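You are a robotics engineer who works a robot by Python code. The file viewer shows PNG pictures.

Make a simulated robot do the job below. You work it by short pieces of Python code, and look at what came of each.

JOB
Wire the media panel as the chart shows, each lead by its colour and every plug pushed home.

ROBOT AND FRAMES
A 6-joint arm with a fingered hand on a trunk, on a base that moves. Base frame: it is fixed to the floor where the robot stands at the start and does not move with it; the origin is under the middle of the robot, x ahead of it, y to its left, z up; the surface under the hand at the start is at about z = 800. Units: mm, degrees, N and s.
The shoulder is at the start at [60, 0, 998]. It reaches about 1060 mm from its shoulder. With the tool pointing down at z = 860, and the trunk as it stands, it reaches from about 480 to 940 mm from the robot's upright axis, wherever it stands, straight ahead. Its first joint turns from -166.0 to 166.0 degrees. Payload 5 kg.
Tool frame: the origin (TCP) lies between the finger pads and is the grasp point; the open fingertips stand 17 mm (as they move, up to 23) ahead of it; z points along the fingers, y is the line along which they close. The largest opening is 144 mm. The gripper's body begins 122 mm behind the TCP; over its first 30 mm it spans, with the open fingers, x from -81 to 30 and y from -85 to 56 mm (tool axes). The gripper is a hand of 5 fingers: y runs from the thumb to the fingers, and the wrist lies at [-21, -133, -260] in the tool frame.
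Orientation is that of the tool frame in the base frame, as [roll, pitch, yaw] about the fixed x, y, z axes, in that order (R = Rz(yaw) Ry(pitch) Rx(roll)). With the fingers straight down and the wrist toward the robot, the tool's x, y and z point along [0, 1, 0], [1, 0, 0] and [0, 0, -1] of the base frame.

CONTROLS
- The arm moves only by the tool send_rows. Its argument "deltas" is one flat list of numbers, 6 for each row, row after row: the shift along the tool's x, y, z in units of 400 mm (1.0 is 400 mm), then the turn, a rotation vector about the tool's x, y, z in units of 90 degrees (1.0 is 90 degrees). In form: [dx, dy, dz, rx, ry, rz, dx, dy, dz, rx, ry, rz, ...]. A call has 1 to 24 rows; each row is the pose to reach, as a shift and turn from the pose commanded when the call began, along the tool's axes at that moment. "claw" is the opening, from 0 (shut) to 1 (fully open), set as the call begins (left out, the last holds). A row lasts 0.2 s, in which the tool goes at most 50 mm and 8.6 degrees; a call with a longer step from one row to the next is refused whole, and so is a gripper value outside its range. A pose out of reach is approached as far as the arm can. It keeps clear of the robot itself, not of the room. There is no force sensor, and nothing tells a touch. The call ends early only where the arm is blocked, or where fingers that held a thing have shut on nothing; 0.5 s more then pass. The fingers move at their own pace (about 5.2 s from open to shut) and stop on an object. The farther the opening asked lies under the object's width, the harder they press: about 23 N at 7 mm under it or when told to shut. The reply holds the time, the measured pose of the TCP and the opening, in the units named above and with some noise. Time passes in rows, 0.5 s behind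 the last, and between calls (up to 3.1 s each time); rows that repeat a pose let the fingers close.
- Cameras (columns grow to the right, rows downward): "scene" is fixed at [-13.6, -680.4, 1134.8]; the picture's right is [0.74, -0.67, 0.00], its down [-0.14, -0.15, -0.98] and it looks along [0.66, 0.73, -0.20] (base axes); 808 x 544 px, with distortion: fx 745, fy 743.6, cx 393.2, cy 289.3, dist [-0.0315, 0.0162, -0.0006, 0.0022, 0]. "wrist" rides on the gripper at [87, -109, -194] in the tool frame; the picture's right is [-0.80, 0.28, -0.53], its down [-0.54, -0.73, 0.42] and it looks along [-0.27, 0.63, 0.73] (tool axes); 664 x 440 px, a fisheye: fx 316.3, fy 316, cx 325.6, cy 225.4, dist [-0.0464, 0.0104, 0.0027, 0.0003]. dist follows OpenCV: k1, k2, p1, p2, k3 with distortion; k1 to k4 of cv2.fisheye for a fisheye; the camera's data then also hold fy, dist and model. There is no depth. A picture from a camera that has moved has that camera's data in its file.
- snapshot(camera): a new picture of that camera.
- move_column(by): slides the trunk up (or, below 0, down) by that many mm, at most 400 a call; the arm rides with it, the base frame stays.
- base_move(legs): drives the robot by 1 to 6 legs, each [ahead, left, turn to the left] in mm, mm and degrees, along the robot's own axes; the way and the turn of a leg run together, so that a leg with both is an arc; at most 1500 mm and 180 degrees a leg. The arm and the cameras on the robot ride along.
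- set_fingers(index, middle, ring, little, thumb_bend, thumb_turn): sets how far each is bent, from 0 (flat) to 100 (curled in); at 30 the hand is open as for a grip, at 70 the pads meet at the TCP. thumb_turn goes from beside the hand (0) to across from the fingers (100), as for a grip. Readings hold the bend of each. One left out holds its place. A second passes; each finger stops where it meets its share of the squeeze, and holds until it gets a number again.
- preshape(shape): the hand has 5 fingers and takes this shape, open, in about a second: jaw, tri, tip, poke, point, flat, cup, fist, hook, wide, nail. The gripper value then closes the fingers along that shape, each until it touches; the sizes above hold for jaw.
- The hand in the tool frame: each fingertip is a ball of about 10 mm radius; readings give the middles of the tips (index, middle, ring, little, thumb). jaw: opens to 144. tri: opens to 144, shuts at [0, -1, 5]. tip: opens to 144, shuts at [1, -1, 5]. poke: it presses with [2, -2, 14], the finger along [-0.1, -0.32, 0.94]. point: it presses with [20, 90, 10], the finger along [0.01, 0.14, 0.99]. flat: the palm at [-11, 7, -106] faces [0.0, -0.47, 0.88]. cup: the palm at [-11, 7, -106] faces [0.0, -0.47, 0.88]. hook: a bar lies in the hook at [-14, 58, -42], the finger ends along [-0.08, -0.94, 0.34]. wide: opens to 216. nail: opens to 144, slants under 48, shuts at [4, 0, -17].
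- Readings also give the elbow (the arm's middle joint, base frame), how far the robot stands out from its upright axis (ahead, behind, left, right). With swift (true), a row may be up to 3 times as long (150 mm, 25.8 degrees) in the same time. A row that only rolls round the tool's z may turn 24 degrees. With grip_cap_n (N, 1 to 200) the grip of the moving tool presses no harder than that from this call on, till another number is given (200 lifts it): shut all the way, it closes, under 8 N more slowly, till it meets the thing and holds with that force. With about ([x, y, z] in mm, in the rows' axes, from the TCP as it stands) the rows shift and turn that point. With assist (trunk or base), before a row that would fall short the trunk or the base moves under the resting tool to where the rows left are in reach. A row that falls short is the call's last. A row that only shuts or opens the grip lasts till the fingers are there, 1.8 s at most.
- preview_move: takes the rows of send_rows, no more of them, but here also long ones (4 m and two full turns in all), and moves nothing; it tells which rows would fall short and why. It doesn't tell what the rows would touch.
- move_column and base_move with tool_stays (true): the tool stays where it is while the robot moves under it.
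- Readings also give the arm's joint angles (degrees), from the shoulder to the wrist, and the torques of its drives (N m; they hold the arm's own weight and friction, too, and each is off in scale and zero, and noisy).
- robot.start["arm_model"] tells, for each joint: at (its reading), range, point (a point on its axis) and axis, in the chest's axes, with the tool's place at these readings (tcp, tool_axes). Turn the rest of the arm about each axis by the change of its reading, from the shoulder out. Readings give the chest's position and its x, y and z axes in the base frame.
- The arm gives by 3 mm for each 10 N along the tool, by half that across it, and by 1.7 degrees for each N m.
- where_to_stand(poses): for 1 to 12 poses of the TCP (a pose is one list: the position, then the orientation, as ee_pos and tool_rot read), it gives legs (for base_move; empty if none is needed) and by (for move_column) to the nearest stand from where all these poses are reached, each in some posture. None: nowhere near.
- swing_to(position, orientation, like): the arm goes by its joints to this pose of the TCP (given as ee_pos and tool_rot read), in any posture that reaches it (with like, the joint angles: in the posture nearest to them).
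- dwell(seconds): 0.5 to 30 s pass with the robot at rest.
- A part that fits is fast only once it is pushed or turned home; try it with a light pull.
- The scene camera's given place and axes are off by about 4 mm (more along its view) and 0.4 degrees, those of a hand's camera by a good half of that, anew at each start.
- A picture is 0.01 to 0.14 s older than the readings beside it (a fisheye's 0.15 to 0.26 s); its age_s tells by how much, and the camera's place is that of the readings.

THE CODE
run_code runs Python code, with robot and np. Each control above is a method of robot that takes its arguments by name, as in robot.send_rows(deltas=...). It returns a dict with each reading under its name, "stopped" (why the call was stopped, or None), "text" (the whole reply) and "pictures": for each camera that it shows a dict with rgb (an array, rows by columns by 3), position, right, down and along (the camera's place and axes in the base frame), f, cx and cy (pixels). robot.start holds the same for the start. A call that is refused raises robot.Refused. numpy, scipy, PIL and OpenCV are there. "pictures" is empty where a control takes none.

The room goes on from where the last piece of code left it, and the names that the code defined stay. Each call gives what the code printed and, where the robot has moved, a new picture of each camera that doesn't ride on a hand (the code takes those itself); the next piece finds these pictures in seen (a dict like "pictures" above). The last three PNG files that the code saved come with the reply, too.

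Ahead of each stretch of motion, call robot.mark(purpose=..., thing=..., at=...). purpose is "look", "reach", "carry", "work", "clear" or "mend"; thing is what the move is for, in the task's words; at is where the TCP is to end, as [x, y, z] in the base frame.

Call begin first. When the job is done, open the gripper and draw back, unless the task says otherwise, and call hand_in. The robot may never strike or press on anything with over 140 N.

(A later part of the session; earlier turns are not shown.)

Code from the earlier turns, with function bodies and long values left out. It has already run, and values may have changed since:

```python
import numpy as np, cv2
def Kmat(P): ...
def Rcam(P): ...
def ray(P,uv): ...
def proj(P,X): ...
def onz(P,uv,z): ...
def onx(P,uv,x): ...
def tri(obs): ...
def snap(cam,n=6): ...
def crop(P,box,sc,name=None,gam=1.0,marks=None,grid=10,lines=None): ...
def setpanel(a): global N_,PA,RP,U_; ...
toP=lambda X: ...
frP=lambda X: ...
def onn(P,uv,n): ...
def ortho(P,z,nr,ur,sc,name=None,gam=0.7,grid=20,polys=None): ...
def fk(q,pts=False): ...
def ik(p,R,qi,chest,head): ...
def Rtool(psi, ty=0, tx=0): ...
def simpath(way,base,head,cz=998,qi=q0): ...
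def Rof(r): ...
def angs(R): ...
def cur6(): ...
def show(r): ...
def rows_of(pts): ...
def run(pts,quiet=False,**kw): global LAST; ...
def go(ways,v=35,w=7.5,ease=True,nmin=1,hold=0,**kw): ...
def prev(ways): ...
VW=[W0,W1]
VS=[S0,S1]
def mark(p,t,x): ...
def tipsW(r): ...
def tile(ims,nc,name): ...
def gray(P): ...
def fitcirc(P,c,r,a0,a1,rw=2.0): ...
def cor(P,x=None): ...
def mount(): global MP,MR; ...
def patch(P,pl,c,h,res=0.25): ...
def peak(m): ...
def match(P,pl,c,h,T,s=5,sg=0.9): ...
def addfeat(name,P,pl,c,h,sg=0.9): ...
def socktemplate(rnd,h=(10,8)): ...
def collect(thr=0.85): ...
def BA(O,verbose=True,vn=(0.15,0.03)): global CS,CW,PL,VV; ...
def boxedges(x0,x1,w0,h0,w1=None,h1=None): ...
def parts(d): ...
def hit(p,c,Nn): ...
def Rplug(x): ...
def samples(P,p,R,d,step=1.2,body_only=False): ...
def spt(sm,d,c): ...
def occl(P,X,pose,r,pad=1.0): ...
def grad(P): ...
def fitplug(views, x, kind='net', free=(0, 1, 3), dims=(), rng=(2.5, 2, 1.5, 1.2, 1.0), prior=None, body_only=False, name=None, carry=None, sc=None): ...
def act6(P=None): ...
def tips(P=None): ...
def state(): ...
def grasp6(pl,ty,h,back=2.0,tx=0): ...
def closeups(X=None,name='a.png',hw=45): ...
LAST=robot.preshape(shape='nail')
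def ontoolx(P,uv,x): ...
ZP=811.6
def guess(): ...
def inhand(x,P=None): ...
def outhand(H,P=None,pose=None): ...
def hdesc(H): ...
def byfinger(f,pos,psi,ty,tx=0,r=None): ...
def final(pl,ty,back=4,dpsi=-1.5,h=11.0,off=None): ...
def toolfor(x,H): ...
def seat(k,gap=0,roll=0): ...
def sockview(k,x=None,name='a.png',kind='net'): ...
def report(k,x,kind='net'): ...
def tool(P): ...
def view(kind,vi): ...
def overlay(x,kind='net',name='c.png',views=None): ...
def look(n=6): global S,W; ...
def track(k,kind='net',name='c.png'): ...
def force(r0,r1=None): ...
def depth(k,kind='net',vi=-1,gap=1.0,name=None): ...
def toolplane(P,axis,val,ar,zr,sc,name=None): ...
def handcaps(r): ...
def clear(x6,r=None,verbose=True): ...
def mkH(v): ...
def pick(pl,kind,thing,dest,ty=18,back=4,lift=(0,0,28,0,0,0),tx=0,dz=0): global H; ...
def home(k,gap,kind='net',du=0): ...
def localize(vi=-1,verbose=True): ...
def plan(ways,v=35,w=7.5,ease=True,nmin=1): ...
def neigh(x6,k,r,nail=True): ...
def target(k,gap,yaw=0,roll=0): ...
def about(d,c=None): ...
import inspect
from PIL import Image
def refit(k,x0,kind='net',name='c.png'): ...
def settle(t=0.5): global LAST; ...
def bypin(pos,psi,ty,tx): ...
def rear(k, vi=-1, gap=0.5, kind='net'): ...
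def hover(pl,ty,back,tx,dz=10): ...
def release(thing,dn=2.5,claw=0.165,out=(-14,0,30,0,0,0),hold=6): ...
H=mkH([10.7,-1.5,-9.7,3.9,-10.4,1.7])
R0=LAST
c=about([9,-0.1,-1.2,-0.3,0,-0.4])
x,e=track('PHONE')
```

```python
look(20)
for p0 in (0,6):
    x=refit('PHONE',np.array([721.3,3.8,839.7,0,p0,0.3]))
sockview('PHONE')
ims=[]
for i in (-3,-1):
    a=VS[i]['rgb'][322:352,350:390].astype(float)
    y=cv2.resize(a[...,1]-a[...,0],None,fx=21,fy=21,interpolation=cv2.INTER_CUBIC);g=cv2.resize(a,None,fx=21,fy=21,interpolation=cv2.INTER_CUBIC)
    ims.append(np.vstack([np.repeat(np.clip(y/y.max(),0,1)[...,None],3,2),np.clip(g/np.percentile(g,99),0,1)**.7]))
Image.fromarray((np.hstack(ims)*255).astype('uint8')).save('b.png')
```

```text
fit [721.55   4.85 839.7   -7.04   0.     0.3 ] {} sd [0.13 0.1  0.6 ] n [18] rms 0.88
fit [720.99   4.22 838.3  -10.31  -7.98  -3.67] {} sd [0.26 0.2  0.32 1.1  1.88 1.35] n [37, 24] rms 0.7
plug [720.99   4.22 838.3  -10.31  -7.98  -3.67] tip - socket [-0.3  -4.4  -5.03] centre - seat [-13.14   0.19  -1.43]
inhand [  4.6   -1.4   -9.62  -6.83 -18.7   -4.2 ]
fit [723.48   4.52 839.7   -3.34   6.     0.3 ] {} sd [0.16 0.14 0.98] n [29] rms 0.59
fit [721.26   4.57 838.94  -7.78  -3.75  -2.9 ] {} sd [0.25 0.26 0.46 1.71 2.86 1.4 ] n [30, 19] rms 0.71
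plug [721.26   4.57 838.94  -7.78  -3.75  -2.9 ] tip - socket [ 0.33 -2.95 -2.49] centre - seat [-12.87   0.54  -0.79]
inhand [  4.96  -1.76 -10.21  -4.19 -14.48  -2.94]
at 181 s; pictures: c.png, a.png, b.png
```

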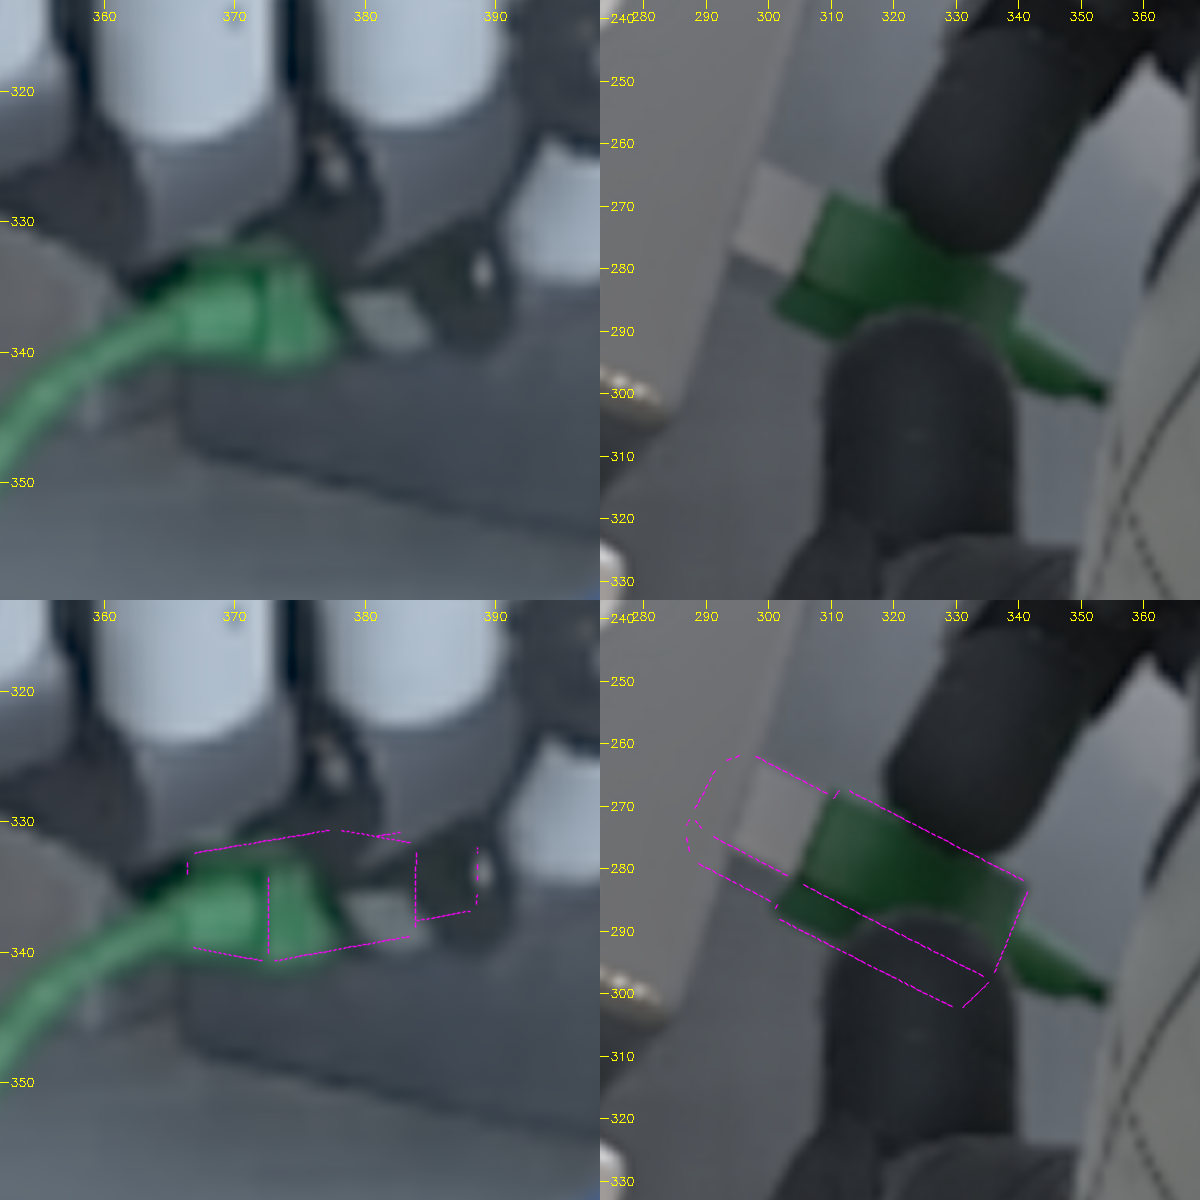

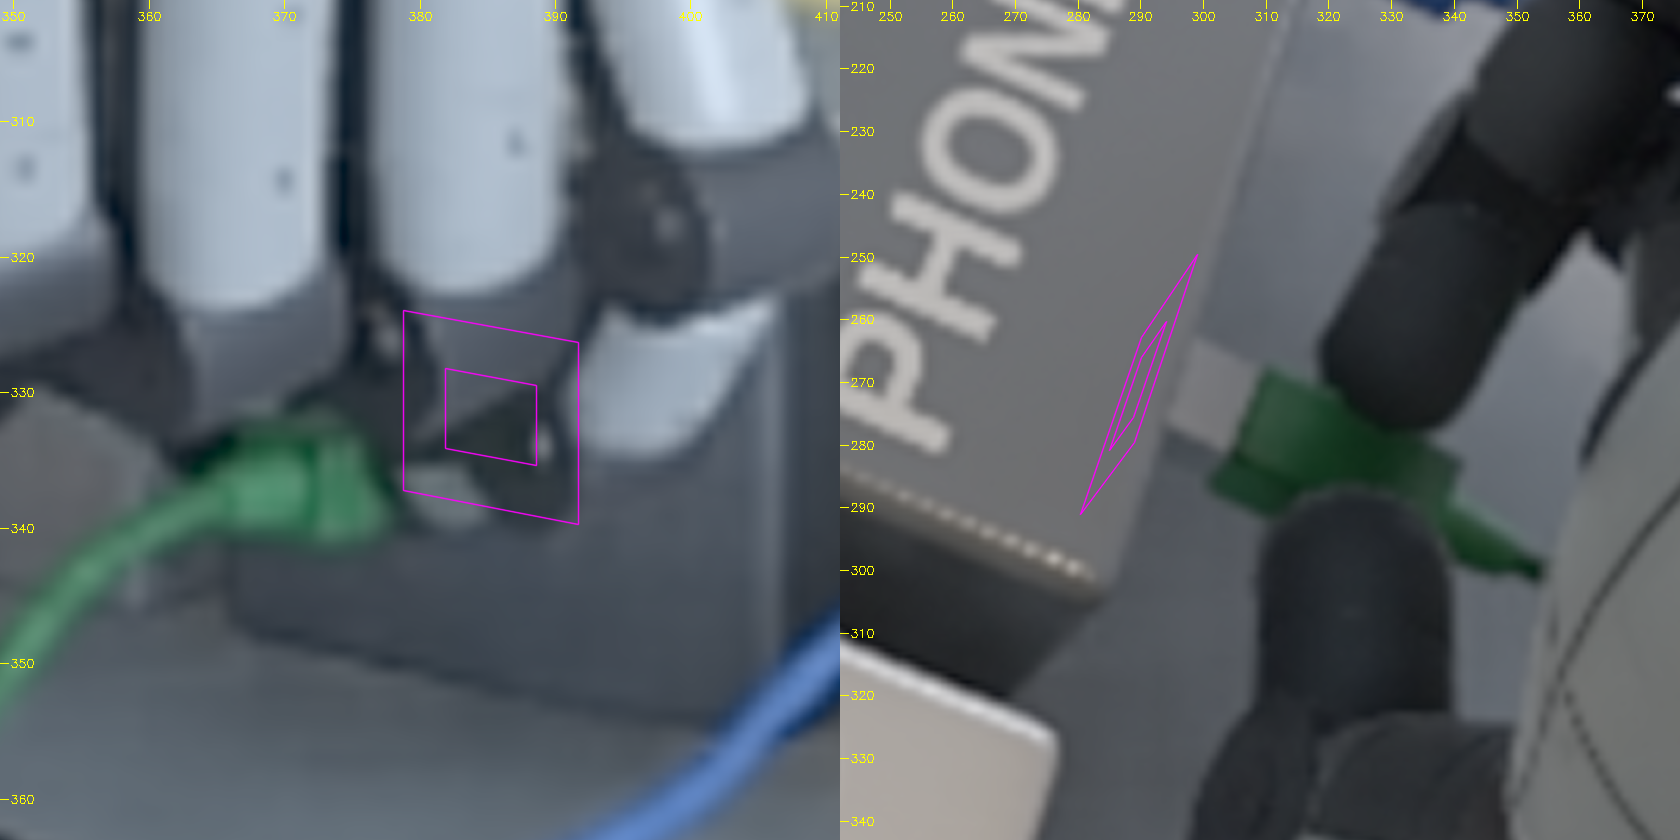

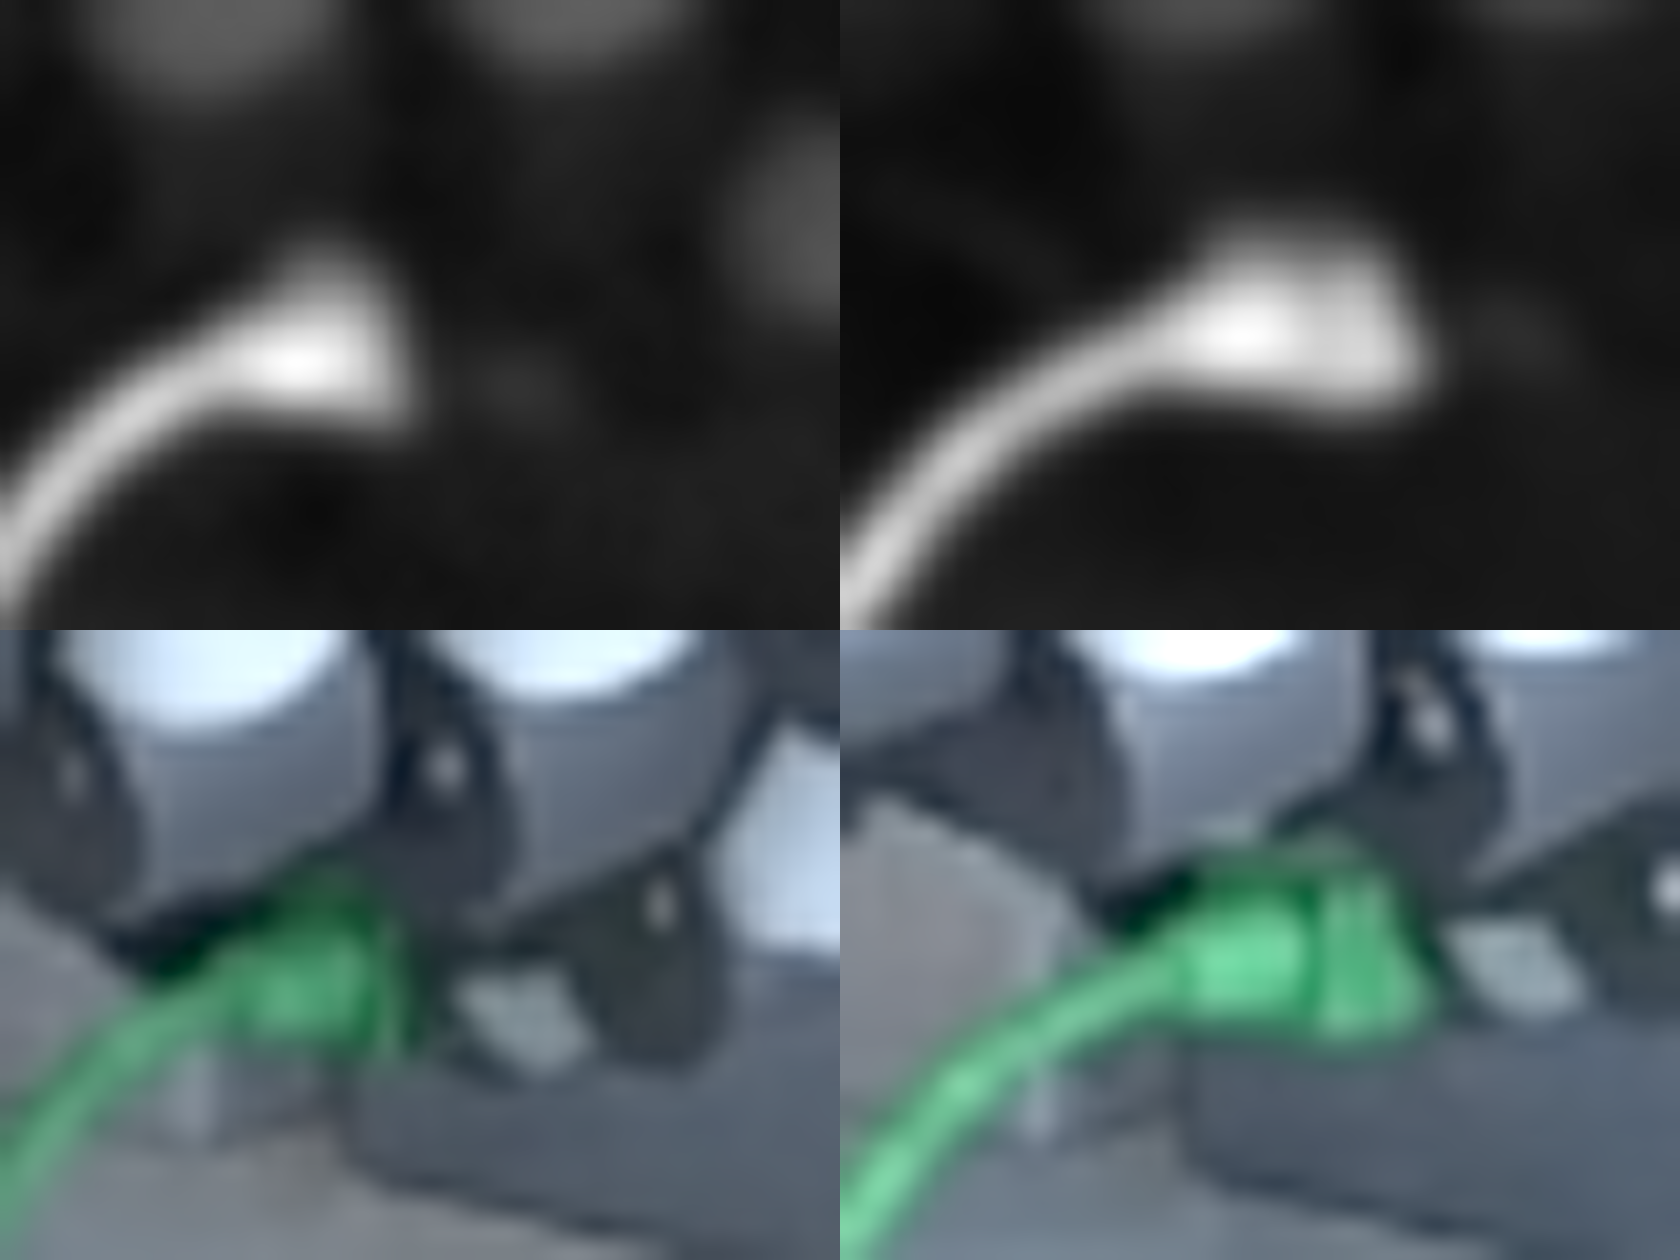

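```python
c=cur6()+[-14,0,1.5,0,0,0];mark('mend','green plug into PHONE',c)
go([c],v=7);look(20);state()
x=refit('PHONE',np.array([711,4.3,840.3,-5,-4,0]))
iref=[i for i in range(len(VW)) if VW[i]['r']['time']>171 ];print([(i,VW[i]['r']['time']) for i in iref])
ortho(view('w',-1),872,(700,840),(-110,140),6,'a.png');
```

```text
stopped None t 182.4 meas [705.29   4.38 829.8 ] [-3.44 10.7  -0.79] cmd [707.49   4.15 828.9   -3.59  10.34  -0.67] w 8.0
  idx [4.4, 12.5, -16.6] thumb [2.9, -16.3, -16.5] q [-45.4, 27.6, 0.0, 81.6, -69.7, 107.5, 102.4] tau [0.7, -28.74, -0.17, -12.11, -2.02, -0.39, 0.05] cz 883.9
act [706.74   4.42 829.5   -3.51  10.63  -0.62] act-cmd [-0.76  0.26  0.6   0.08  0.29  0.05] tips [707.24  -7.95 846.76 707.55  20.88 846.07]
fit [711.03   4.91 840.3   -3.1   -4.     0.  ] {} sd [0.14 0.32 2.08] n [22] rms 1.41
fit [711.67   6.12 840.72  -6.     2.74  -4.72] {} sd [0.16 0.3  0.56 2.1  2.93 1.42] n [36, 20] rms 0.82
plug [711.67   6.12 840.72  -6.     2.74  -4.72] tip - socket [-9.14 -0.62  2.22] centre - seat [-22.46   2.09   0.98]
inhand [  6.81  -1.88 -10.16  -2.54  -7.91  -4.57]
[(87, 171.2), (88, 173.8), (89, 175.5), (90, 177.2), (91, 179.3), (92, 181.1), (93, 181.1), (94, 182.4)]
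at 182 s; pictures: scene, c.png, a.png
```

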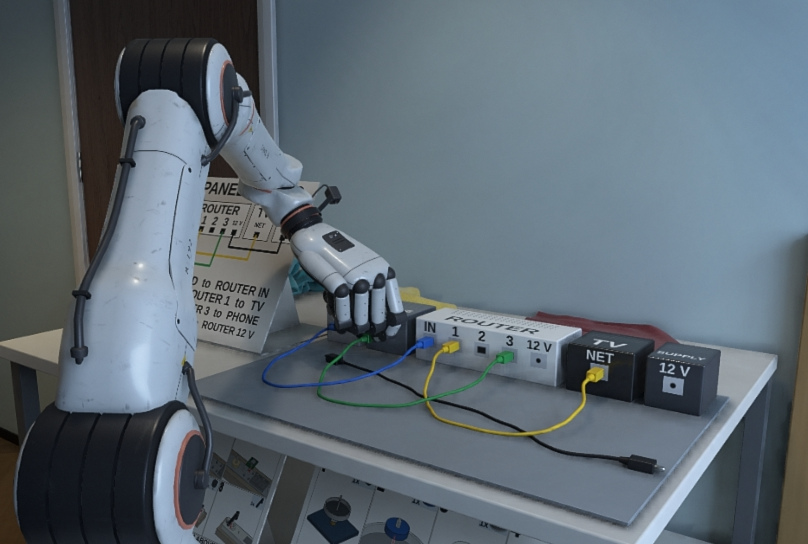

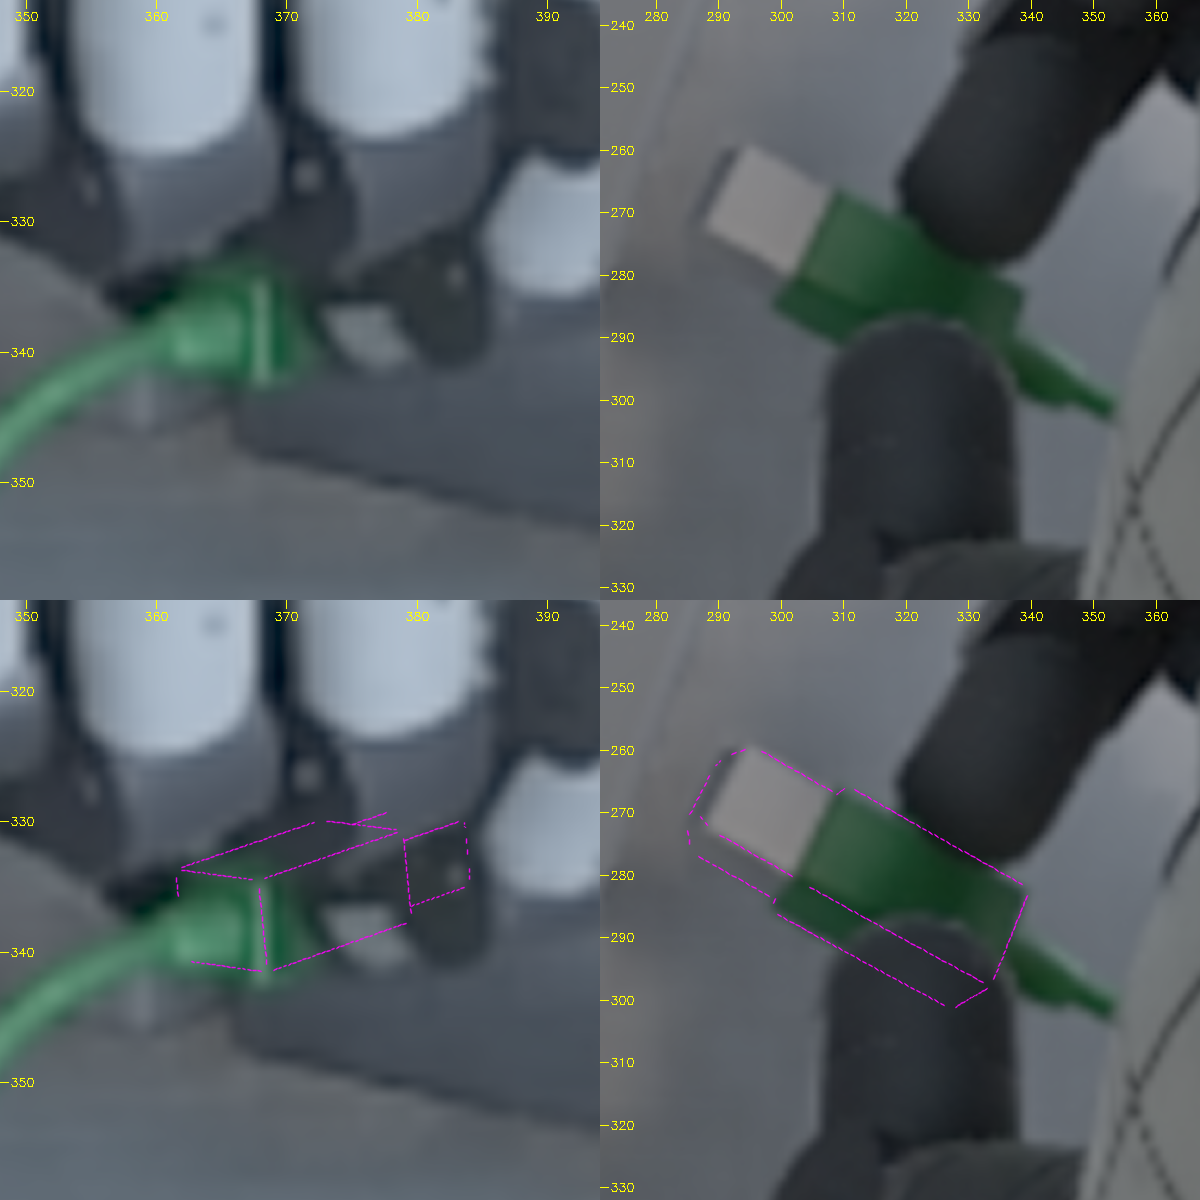

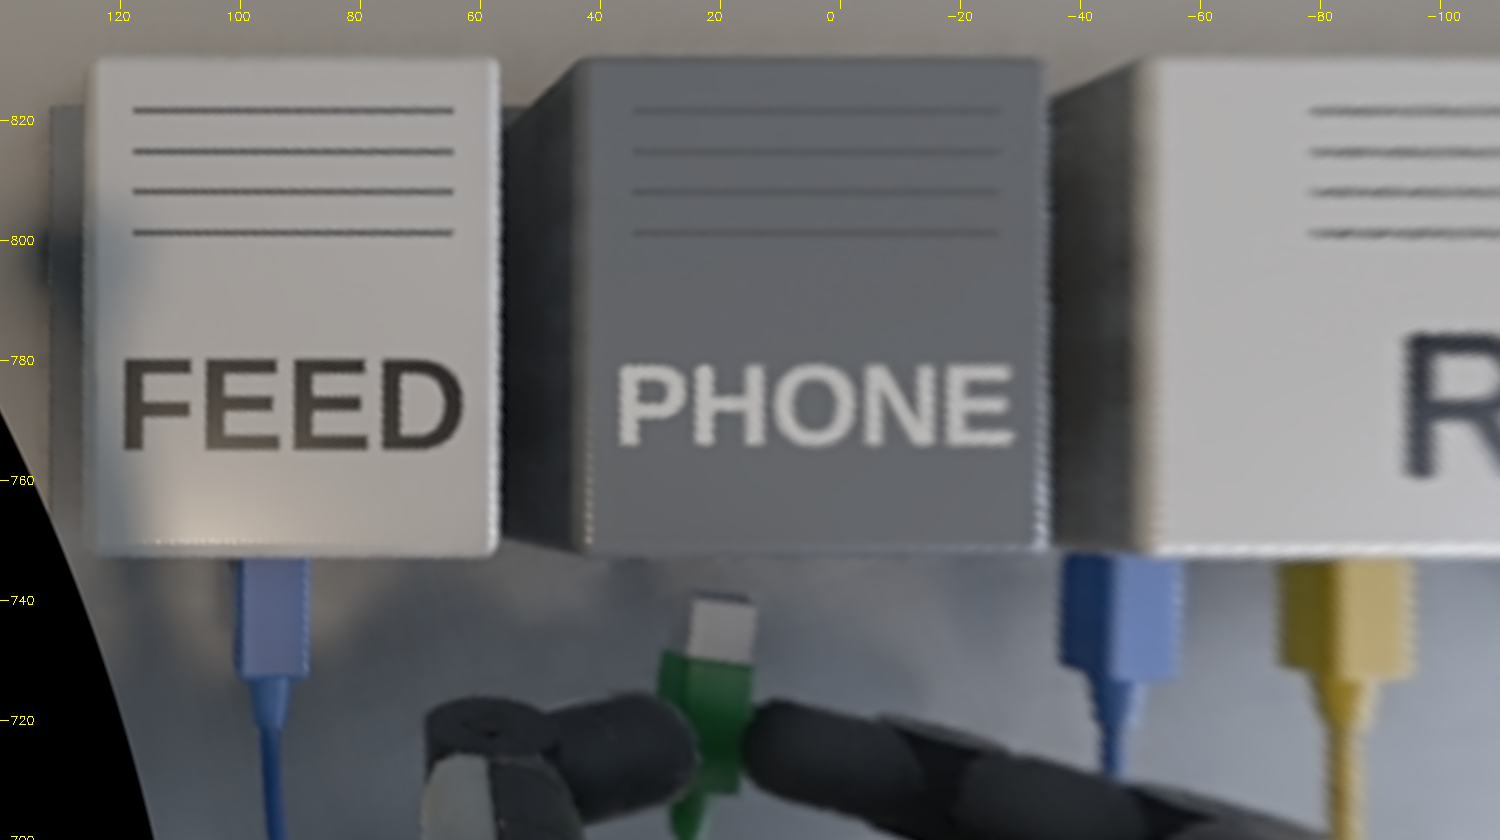

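```python
from scipy.ndimage import gaussian_filter
import time
DM={'net':dict(L=24.8,W=13.6,H=11.2,nl=11.5,nw=11.7,nh=8.0,cl=2.3,cw=1.5,b0=4.2,b1=2.4,bl=10.,sy=0.7,sc=1.2,sh=0.3),
    'dc':dict(L=24.8,W=13.6,H=11.2,nl=9.5,nw=5.5,nh=5.5,cl=1.7,cw=1.2,b0=4.2,b1=2.4,bl=10.,sy=0.7,sc=1.2,sh=0.3)}
def parts(d,kind):
    def rect(x,w,h): return np.array([[x,w/2,h/2],[x,-w/2,h/2],[x,-w/2,-h/2],[x,w/2,-h/2]])
    def circ(x,r): t=(np.arange(16)+2)*np.pi/8;return np.c_[np.full(16,x),r*np.cos(t),r*np.sin(t)]
    def loft(a,b,g0,cap=(1,1)):
        n=len(a);F=[(np.array([a[i],a[(i+1)%n],b[(i+1)%n],b[i]]),g0+i*4//n) for i in range(n)]
        if cap[0]:F.append((a[::-1],g0+4))
        if cap[1]:F.append((b,g0+5))
        return F
    h=d['L']/2;body=loft(rect(-h,d['W'],d['H']),rect(h,d['W'],d['H']),1)
    if kind=='net': a,b,c=rect(h,d['nw'],d['nh']),rect(h+d['nl'],d['nw'],d['nh']),rect(h+d['nl']+d['cl'],d['nw']-2*d['cw'],d['nh']-2*d['cw'])
    else: a,b,c=circ(h,d['nw']/2),circ(h+d['nl'],d['nw']/2),circ(h+d['nl']+d['cl'],d['nw']/2-d['cw'])
    nose=loft(a,b,7,(0,0))+loft(b,c,13,(0,1));boot=loft(circ(-h-d['bl'],d['b1']),circ(-h,d['b0']),19,(1,0))
    return boot,body,nose
SS=12
def labels(P,p,R,d,kind,box):
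    x0,y0,x1,y1=box;im=np.zeros(((y1-y0)*SS,(x1-x0)*SS),np.uint8);c=R.T@(P['position']-p);bo,bd,no=parts(d,kind)
    order=(bo,bd,no) if c[0]>d['L']/2 else (no,bd,bo) if c[0]<-d['L']/2 else (bo,no,bd)
    F=[(v,g) for pt in order for v,g in pt if np.cross(v[1]-v[0],v[2]-v[1])@(c-v[0])>0]
    uv=proj(P,p+np.concatenate([v for v,g in F])@R.T);q=np.round((((uv-[x0,y0])+.5)*SS-.5)*16).astype(np.int32);i=0
    for v,g in F: cv2.fillConvexPoly(im,q[i:i+len(v)],int(g),8,4);i+=len(v)
    return im
def wmask(box,grow=2.2):
    x0,y0,x1,y1=box;X,Y=np.meshgrid(np.arange(x0,x1),np.arange(y0,y1));Q=np.stack([X,Y],-1).astype(float);m=np.ones(X.shape,bool)
    for a,b,r in WCAP:
        a=np.array(a,float);b=np.array(b,float);t=np.clip(((Q-a)@(b-a))/((b-a)@(b-a)),0,1);m&=np.linalg.norm(Q-a-t[...,None]*(b-a),axis=-1)>r+grow
    return m
CLOSED=[((323,301.5),(323,340),15.8),((331.5,264.7),(345,238),13.3),((392,255),(367,330),20)]
OPEN=[((320.5,310),(320.5,350),15.8),((335.5,256.5),(349,230),13.3),((392,255),(367,330),20)]
def rfit(views,x,kind='net',free=range(6),dims=(),masks=None,prior=(3,2,1.5,6,8,8),it=7,name=None,d=None,wts=None,quiet=False):
    x=np.array(x,float);x00=x.copy();d=dict(d or DM[kind]);free=list(free);S=[]
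    for j,P in enumerate(views):
        p,R=frP(x[:3]),Rplug(x);uv=proj(P,p+np.array([[a,b,c] for a in(-23,27) for b in(-7,7) for c in(-6,6)])@R.T)
        box=(*(np.floor(uv.min(0))-5).astype(int),*(np.ceil(uv.max(0))+6).astype(int));x0,y0,x1,y1=box
        a=np.asarray(P['rgb'],float)[y0:y1,x0:x1];Y=a@[.299,.587,.114];I=np.stack([Y,.7*(a[...,0]-Y),.56*(a[...,2]-Y)],-1)
        mk=masks[j] if masks else None
        if mk is None: m=wmask(box) if P['rgb'].shape[1]==664 else np.ones(Y.shape,bool)
        else:
            m=np.zeros(Y.shape,np.uint8)
            for pg in mk: cv2.fillPoly(m,[np.round((np.array(pg)-[x0,y0])*16).astype(np.int32)],1,8,4)
            m=m>0
        S.append(dict(P=P,box=box,I=I,m=m))
    def cover(s,x,d,ids):
        lb=labels(s['P'],frP(x[:3]),Rplug(x),d,kind,s['box']);h,w=s['m'].shape
        if ids is None: ids=[g for g in np.unique(lb) if (lb==g).sum()>SS*SS*1.5]
        M=np.stack([cv2.resize((lb==g).astype(np.float32),(w*3,h*3),interpolation=cv2.INTER_AREA) for g in ids])
        def bl(sg): B=gaussian_filter(M,(0,3*sg,3*sg),mode='nearest')[:,1::3,1::3];return B/np.maximum(B.sum(0),1e-3)
        a=bl(d['sy']);b=bl(d['sc']);return ids,(a+d['sh']*(a-gaussian_filter(a,(0,1.2,1.2),mode='nearest')),b)
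    step=np.array([.15,.15,.15,.5,.7,1.]);
    for k in range(it):
        JJ=[];rr_=[]
        for j,s in enumerate(S):
            ids,B=cover(s,x,d,None);h,w=s['m'].shape;fg=1-B[1][0];sel=s['m']&(cv2.dilate((fg>.3).astype(np.uint8),np.ones((7,7),np.uint8))>0)
            yy,xx=np.nonzero(sel);sp=11.;gx=np.arange(0,w+sp,sp);gy=np.arange(0,h+sp,sp)
            Hh=(np.exp(-.5*((xx[:,None]-gx)/(.75*sp))**2)[:,:,None]*np.exp(-.5*((yy[:,None]-gy)/(.75*sp))**2)[:,None,:]).reshape(len(xx),-1)
            Hh=np.c_[np.full(len(xx),30.),Hh];dB=[]
            for q in free+list(dims):
                o=[]
                for sg in(1,-1):
                    x2=x.copy();d2=dict(d);st=step[q] if not isinstance(q,str) else .15
                    if isinstance(q,str): d2[q]+=sg*st
                    else: x2[q]+=sg*st
                    o.append(cover(s,x2,d2,ids)[1])
                dB.append([(o[0][c][:,sel]-o[1][c][:,sel])/(2*st) for c in(0,1)])
            s['fit']=np.zeros_like(s['I']);s['sel']=sel
            for ch in range(3):
                c=min(ch,1);A=(B[c][:,sel].T[:,:,None]*Hh[:,None,:]).reshape(len(xx),-1);keep=(A**2).sum(0)>0.02;A=A[:,keep];y=s['I'][sel][:,ch];wv=np.ones(len(y));lam=0.05 if ch==0 else 0.1
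                for _ in range(3):
                    Aw=A*wv[:,None];K=np.linalg.inv(Aw.T@Aw+lam*np.eye(A.shape[1]));co=K@(Aw.T@(y*wv));r=y-A@co;sg=1.5*np.median(abs(r))+.25;wv=1/np.sqrt(1+(r/(2.5*sg))**2)
                Aw=A*wv[:,None];K=np.linalg.inv(Aw.T@Aw+lam*np.eye(A.shape[1]));co=K@(Aw.T@(y*wv));r=y-A@co
                cf=np.zeros(len(keep));cf[keep]=co;col=cf.reshape(len(ids),-1)@Hh.T;J=np.stack([(b[c]*col).sum(0) for b in dB],1)*wv[:,None]
                G=K@(Aw.T@J);wt=(wts[j] if wts else 1)/sg/(2 if ch==0 else 3.5)
                JJ.append(np.r_[J-Aw@G,-np.sqrt(lam)*G]*wt);rr_.append(np.r_[r*wv,-np.sqrt(lam)*co]*wt);s['fit'][sel,ch]=A@co
        n=len(free)+len(dims);pw=np.r_[1/np.array(prior,float)[free],np.full(len(dims),1.)]
        J=np.r_[np.concatenate(JJ),np.diag(pw)];r=np.r_[np.concatenate(rr_),pw*np.r_[(x00-x)[free],np.zeros(len(dims))]]
        dx=np.linalg.lstsq(J,r,rcond=None)[0]*(1.3 if k<it-2 else 1);x[free]+=dx[:len(free)]
        for q,v in zip(dims,dx[len(free):]): d[q]+=np.clip(v,-.3,.3)
    sd=np.sqrt(np.diag(np.linalg.inv(J.T@J)))
    if not quiet: print('rfit',x,'sd',sd[:len(free)],'last',np.abs(dx).max().round(2),{q:round(float(d[q]),2) for q in dims})
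    if name:
        rows=[]
        for s in S:
            def rgb(I): Y=I[...,0];r=Y+I[...,1]/.7;b=Y+I[...,2]/.56;return np.stack([r,(Y-.299*r-.114*b)/.587,b],-1)
            a=rgb(s['I']);f=rgb(s['fit']);e=(128+6*(a-f))*s['sel'][...,None];g=lambda v:255*np.clip(v/255,0,1)**.6
            im=np.hstack([g(a),g(f),np.clip(e,0,255)]).astype('uint8');rows.append(cv2.resize(im,(1680,int(1680*im.shape[0]/im.shape[1])),interpolation=cv2.INTER_CUBIC))
        Image.fromarray(np.vstack(rows)).save(name)
    return x,d
t0=time.time();WCAP=OPEN
x87,d87=rfit([view('w',87)],[601.28,38.59,ZP,48.89,0,0],free=(0,1,3),dims=('L','W','H','nl','nw','nh','cl','b0','b1','sy','sc','sh'),name='a.png');print(time.time()-t0)
print([(i,VW[i]['r']['time']) for i in range(76,87)])
```

```text
rfit [601.59  38.75 811.6   48.92   0.     0.  ] sd [0.04 0.04 0.19] last 0.18 {'L': 25.72, 'W': 13.31, 'H': 10.29, 'nl': 11.71, 'nw': 12.77, 'nh': 8.31, 'cl': 1.78, 'b0': 4.23, 'b1': 2.92, 'sy': 1.14, 'sc': 1.34, 'sh': 1.71}
10.592071533203125
[(76, 142.6), (77, 144.0), (78, 144.6), (79, 145.9), (80, 152.0), (81, 155.0), (82, 157.9), (83, 162.4), (84, 164.1), (85, 165.4), (86, 166.4)]
at 182 s; pictures: a.png
```

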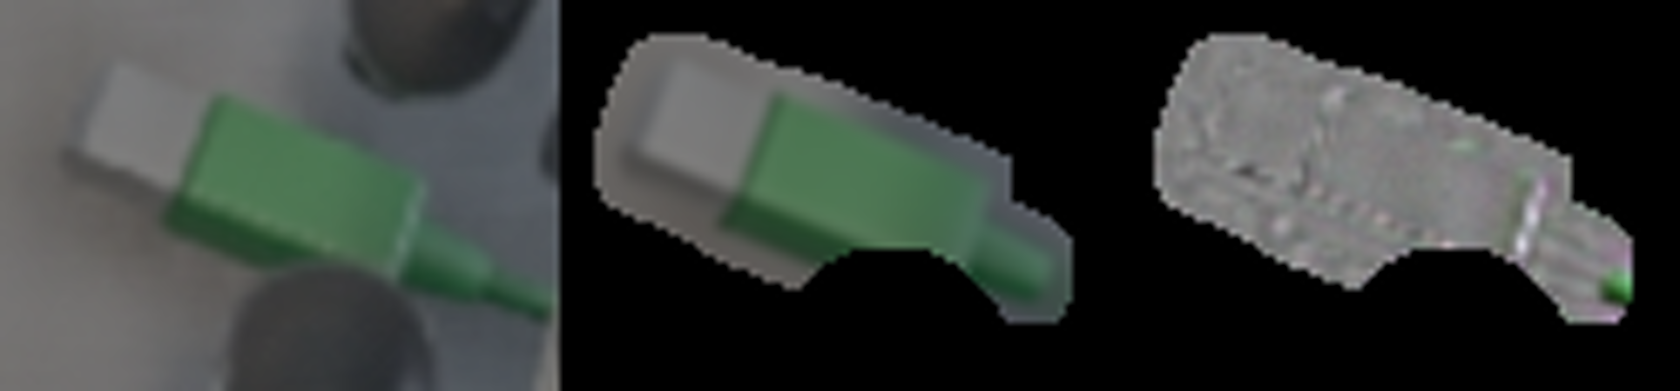

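```python
DM['net'].update(L=25.3,W=13.5,H=10.7,nl=11.6,nw=12.2,nh=8.3,cl=2.0,b1=2.8,sy=1.0,sc=1.3,sh=1.2)
WCAP=OPEN
x80,d80=rfit([view('w',80)],[508.54,-421.46,ZP,-101.07,0,0],free=(0,1,3),dims=('L','W','H','nl','nw','nh','cl'),it=5)
WCAP=CLOSED;RES={}
H0=mkH([7.7,-1.1,-9.4,2.7,-14.1,1.5]);H1=mkH([10.6,-1.1,-9.2,2.5,-12,1.2])
for i,h in((82,H0),(83,H0),(88,mkH([9.81,-0.82,-9.41,2.04,-13.8,0])),(89,H1),(90,H1),(91,H1),(94,mkH([6.8,-1.9,-10.1,-3.5,-10,-4]))):
    x,_=rfit([view('w',i)],outhand(h,VW[i]),prior=(3,2,.4,6,8,8),it=6,name='a.png' if i==94 else 'b.png' if i==91 else None);RES[i]=x;print(i,hdesc(inhand(x,VW[i])))
```

```text
rfit [ 508.43 -421.42  811.6  -100.17    0.      0.  ] sd [0.04 0.04 0.12] last 0.08 {'L': 24.83, 'W': 13.08, 'H': 10.3, 'nl': 11.33, 'nw': 12.34, 'nh': 7.09, 'cl': 2.29}
rfit [ 510.94 -479.19  843.02  -90.67    0.21   -0.37] sd [0.13 0.05 0.25 0.19 0.35 0.55] last 0.69 {}
82 [  7.42  -1.03  -8.81   3.99 -13.87  -1.26]
rfit [ 709.14 -209.35  840.     -1.52   -1.09    3.82] sd [0.06 0.13 0.24 0.25 0.44 0.43] last 0.55 {}
83 [  7.89  -1.43  -9.66   1.06 -15.29   4.03]
rfit [602.58  38.5  811.97  47.94  -1.9    1.63] sd [0.06 0.1  0.2  0.22 0.44 0.33] last 0.66 {}
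88 [ 10.04  -1.07  -9.67   0.3  -15.7   -0.29]
rfit [613.64  36.76 839.84  43.77   0.25   2.42] sd [0.07 0.11 0.24 0.25 0.47 0.44] last 0.34 {}
89 [  9.86  -0.81  -9.22   0.18 -13.92   0.48]
rfit [675.97  15.07 842.6   37.41  -1.78   2.63] sd [0.07 0.14 0.27 0.23 0.43 0.39] last 0.7 {}
90 [ 10.03  -1.12  -9.16   1.37 -14.79   1.69]
rfit [708.8    4.37 841.01  -0.65  -2.43   3.88] sd [0.06 0.13 0.23 0.19 0.36 0.45] last 0.54 {}
91 [ 10.61  -1.68  -9.36   2.51 -12.88   4.47]
rfit [711.52   5.91 839.74  -8.16  -1.44  -0.07] sd [0.05 0.07 0.11 0.23 0.36 0.39] last 0.6 {}
94 [  6.5   -1.67  -9.22  -4.73 -12.09  -0.33]
at 182 s; pictures: b.png, a.png
```

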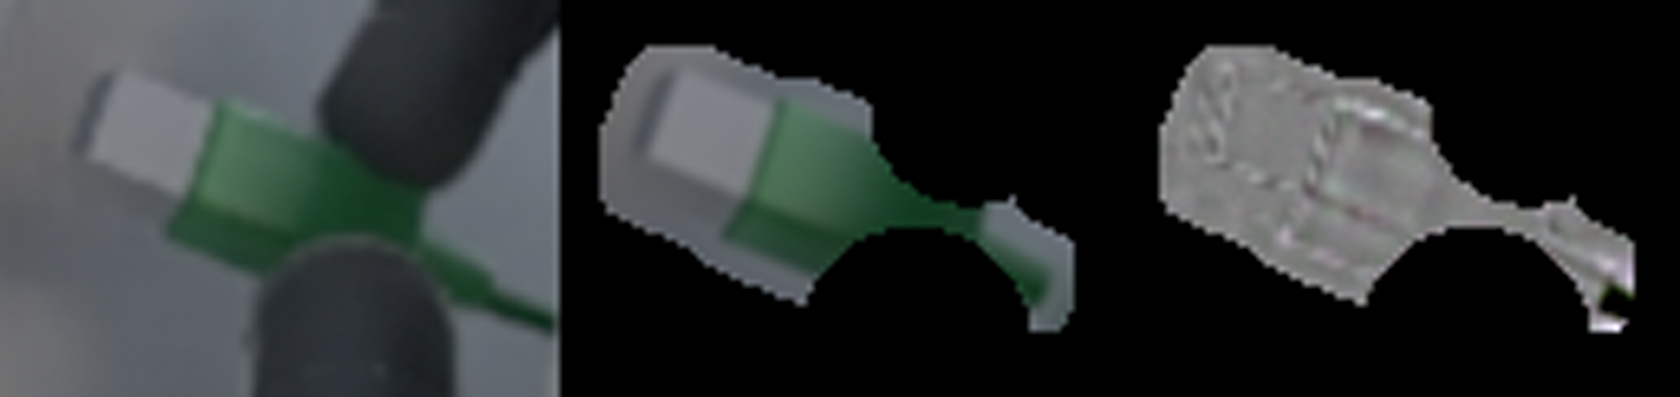

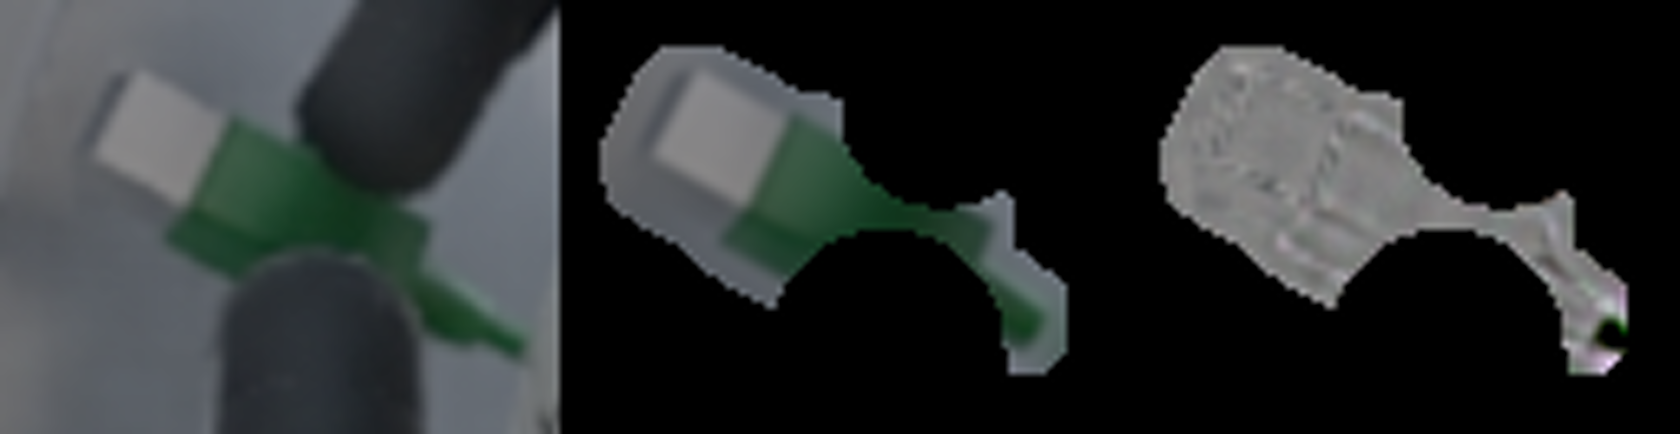

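```python
src=inspect.getsource(rfit)
src=src.replace("step=np.array([.15,.15,.15,.5,.7,1.]);","Bx=np.diag(np.array([.15,.15,.15,.5,.7,1.])[free])")
src=src.replace("st=step[q] if not isinstance(q,str) else .15","st=1 if not isinstance(q,str) else .15").replace("else: x2[q]+=sg*st","else: x2[free]+=sg*Bx[:,free.index(q)]")
src=src.replace("J=np.r_[np.concatenate(JJ),np.diag(pw)]","J=np.concatenate(JJ);nf=len(free);J[:,:nf]=J[:,:nf]@np.linalg.inv(Bx);J=np.r_[J,np.diag(pw)];ev,V=np.linalg.eigh(J[:,:nf].T@J[:,:nf]);Bx=V*np.minimum(7/np.sqrt(ev),3)")
src=src.replace("*(1.3 if k<it-2 else 1)","")
exec(src);RSRC=src
CLOSED=[((323,301.5),(323,340),15.8),((331.5,264.7),(345,238),13.3),((392,255),(367,330),20)]
psrc=inspect.getsource(parts).replace("boot=loft(circ(-h-d['bl'],d['b1']),circ(-h,d['b0']),19,(1,0))","boot=loft(circ(-h-d['bl']-6,1.8)-[0,0,.5],circ(-h-d['bl'],1.8),19,(1,0))+loft(circ(-h-d['bl'],d['b1']),circ(-h,d['b0']),19,(1,0))");exec(psrc)
WCAP=CLOSED;DM['net'].update(L=25.1,W=13.4,H=10.8,nl=11.5,nw=12.2,nh=8,cl=2.2,b1=2.7)
M94=[[(357.5,336.5),(362.5,335),(364,333.5),(369.5,333.5),(371.5,338),(372.5,340),(372.5,346),(357.5,344)]]
M91=[[(358,338.5),(362.5,336),(365,334),(368,334),(369.2,339),(369.5,346),(358,344.5)]]
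for i,h,m in((94,mkH([6.8,-1.9,-10.1,-3.5,-10,-2]),M94),(91,H1,M91)):
    x,_=rfit([view('w',i)],outhand(h,VW[i]),prior=(3,2,.4,6,8,8),it=6);print(i,hdesc(inhand(x,VW[i])));report('PHONE',x)
    x,_=rfit([view('w',i),view('s',i)],x,masks=[None,m],prior=(3,2,1,6,8,8),it=6,name='a.png' if i==94 else 'b.png');RES[i]=x;print(i,hdesc(inhand(x,VW[i])));report('PHONE',x)
for i,h in((82,H0),(83,H0),(88,mkH([9.81,-0.82,-9.41,2.04,-13.8,0])),(89,H1),(90,H1)):
    x,_=rfit([view('w',i)],outhand(h,VW[i]),prior=(3,2,.4,6,8,8),it=6);print(i,hdesc(inhand(x,VW[i])))
```

```text
rfit [711.68   6.07 840.2   -8.25  -1.64  -0.59] sd [0.07 0.14 0.25 0.19 0.33 0.36] last 0.12 {}
94 [  6.73  -1.84  -9.65  -4.83 -12.28  -0.86]
plug [711.68   6.07 840.2   -8.25  -1.64  -0.59] tip - socket [-9.23 -1.68 -0.27] centre - seat [-22.45   2.03   0.47]
rfit [711.5    5.5  839.22  -8.12  -1.53  -0.63] sd [0.06 0.11 0.2  0.18 0.32 0.4 ] last 0.33 {}
94 [  6.4   -1.26  -8.71  -4.69 -12.17  -0.88]
plug [711.5    5.5  839.22  -8.12  -1.53  -0.63] tip - socket [-9.4  -2.19 -1.2 ] centre - seat [-22.64   1.46  -0.51]
rfit [708.86   4.64 841.17  -1.63  -2.74   3.92] sd [0.07 0.15 0.27 0.19 0.32 0.44] last 0.07 {}
91 [ 10.69  -1.95  -9.51   1.5  -13.19   4.33]
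plug [708.86   4.64 841.17  -1.63  -2.74   3.92] tip - socket [-11.81  -0.13   0.19] centre - seat [-25.27   0.61   1.43]
rfit [708.84   4.57 840.97  -1.71  -2.63   4.12] sd [0.07 0.15 0.26 0.2  0.34 0.43] last 0.15 {}
91 [ 10.64  -1.88  -9.32   1.42 -13.08   4.51]
plug [708.84   4.57 840.97  -1.71  -2.63   4.12] tip - socket [-11.83  -0.24   0.05] centre - seat [-25.29   0.54   1.24]
rfit [ 511.34 -479.3   843.59  -91.59   -0.75    0.47] sd [0.13 0.04 0.24 0.16 0.29 0.49] last 0.07 {}
82 [  7.62  -1.46  -9.32   3.01 -14.81  -0.66]
rfit [ 709.01 -209.6   839.72   -1.51   -2.54    3.96] sd [0.07 0.16 0.3  0.21 0.39 0.45] last 0.33 {}
83 [  7.7   -1.17  -9.42   1.07 -16.75   4.17]
rfit [602.52  38.78 812.37  48.06  -1.12   1.3 ] sd [0.1  0.15 0.31 0.26 0.5  0.35] last 0.24 {}
88 [ 10.29  -1.32 -10.01   0.45 -14.93  -0.59]
rfit [613.49  37.08 840.54  43.52  -0.75   2.19] sd [0.08 0.15 0.31 0.23 0.43 0.42] last 0.42 {}
89 [ 10.14  -1.16  -9.86  -0.11 -14.9    0.17]
rfit [675.95  15.33 842.72  36.71  -1.43   2.55] sd [0.06 0.14 0.27 0.21 0.38 0.39] last 0.12 {}
90 [ 10.18  -1.35  -9.24   0.66 -14.42   1.46]
at 182 s; pictures: a.png, b.png
```

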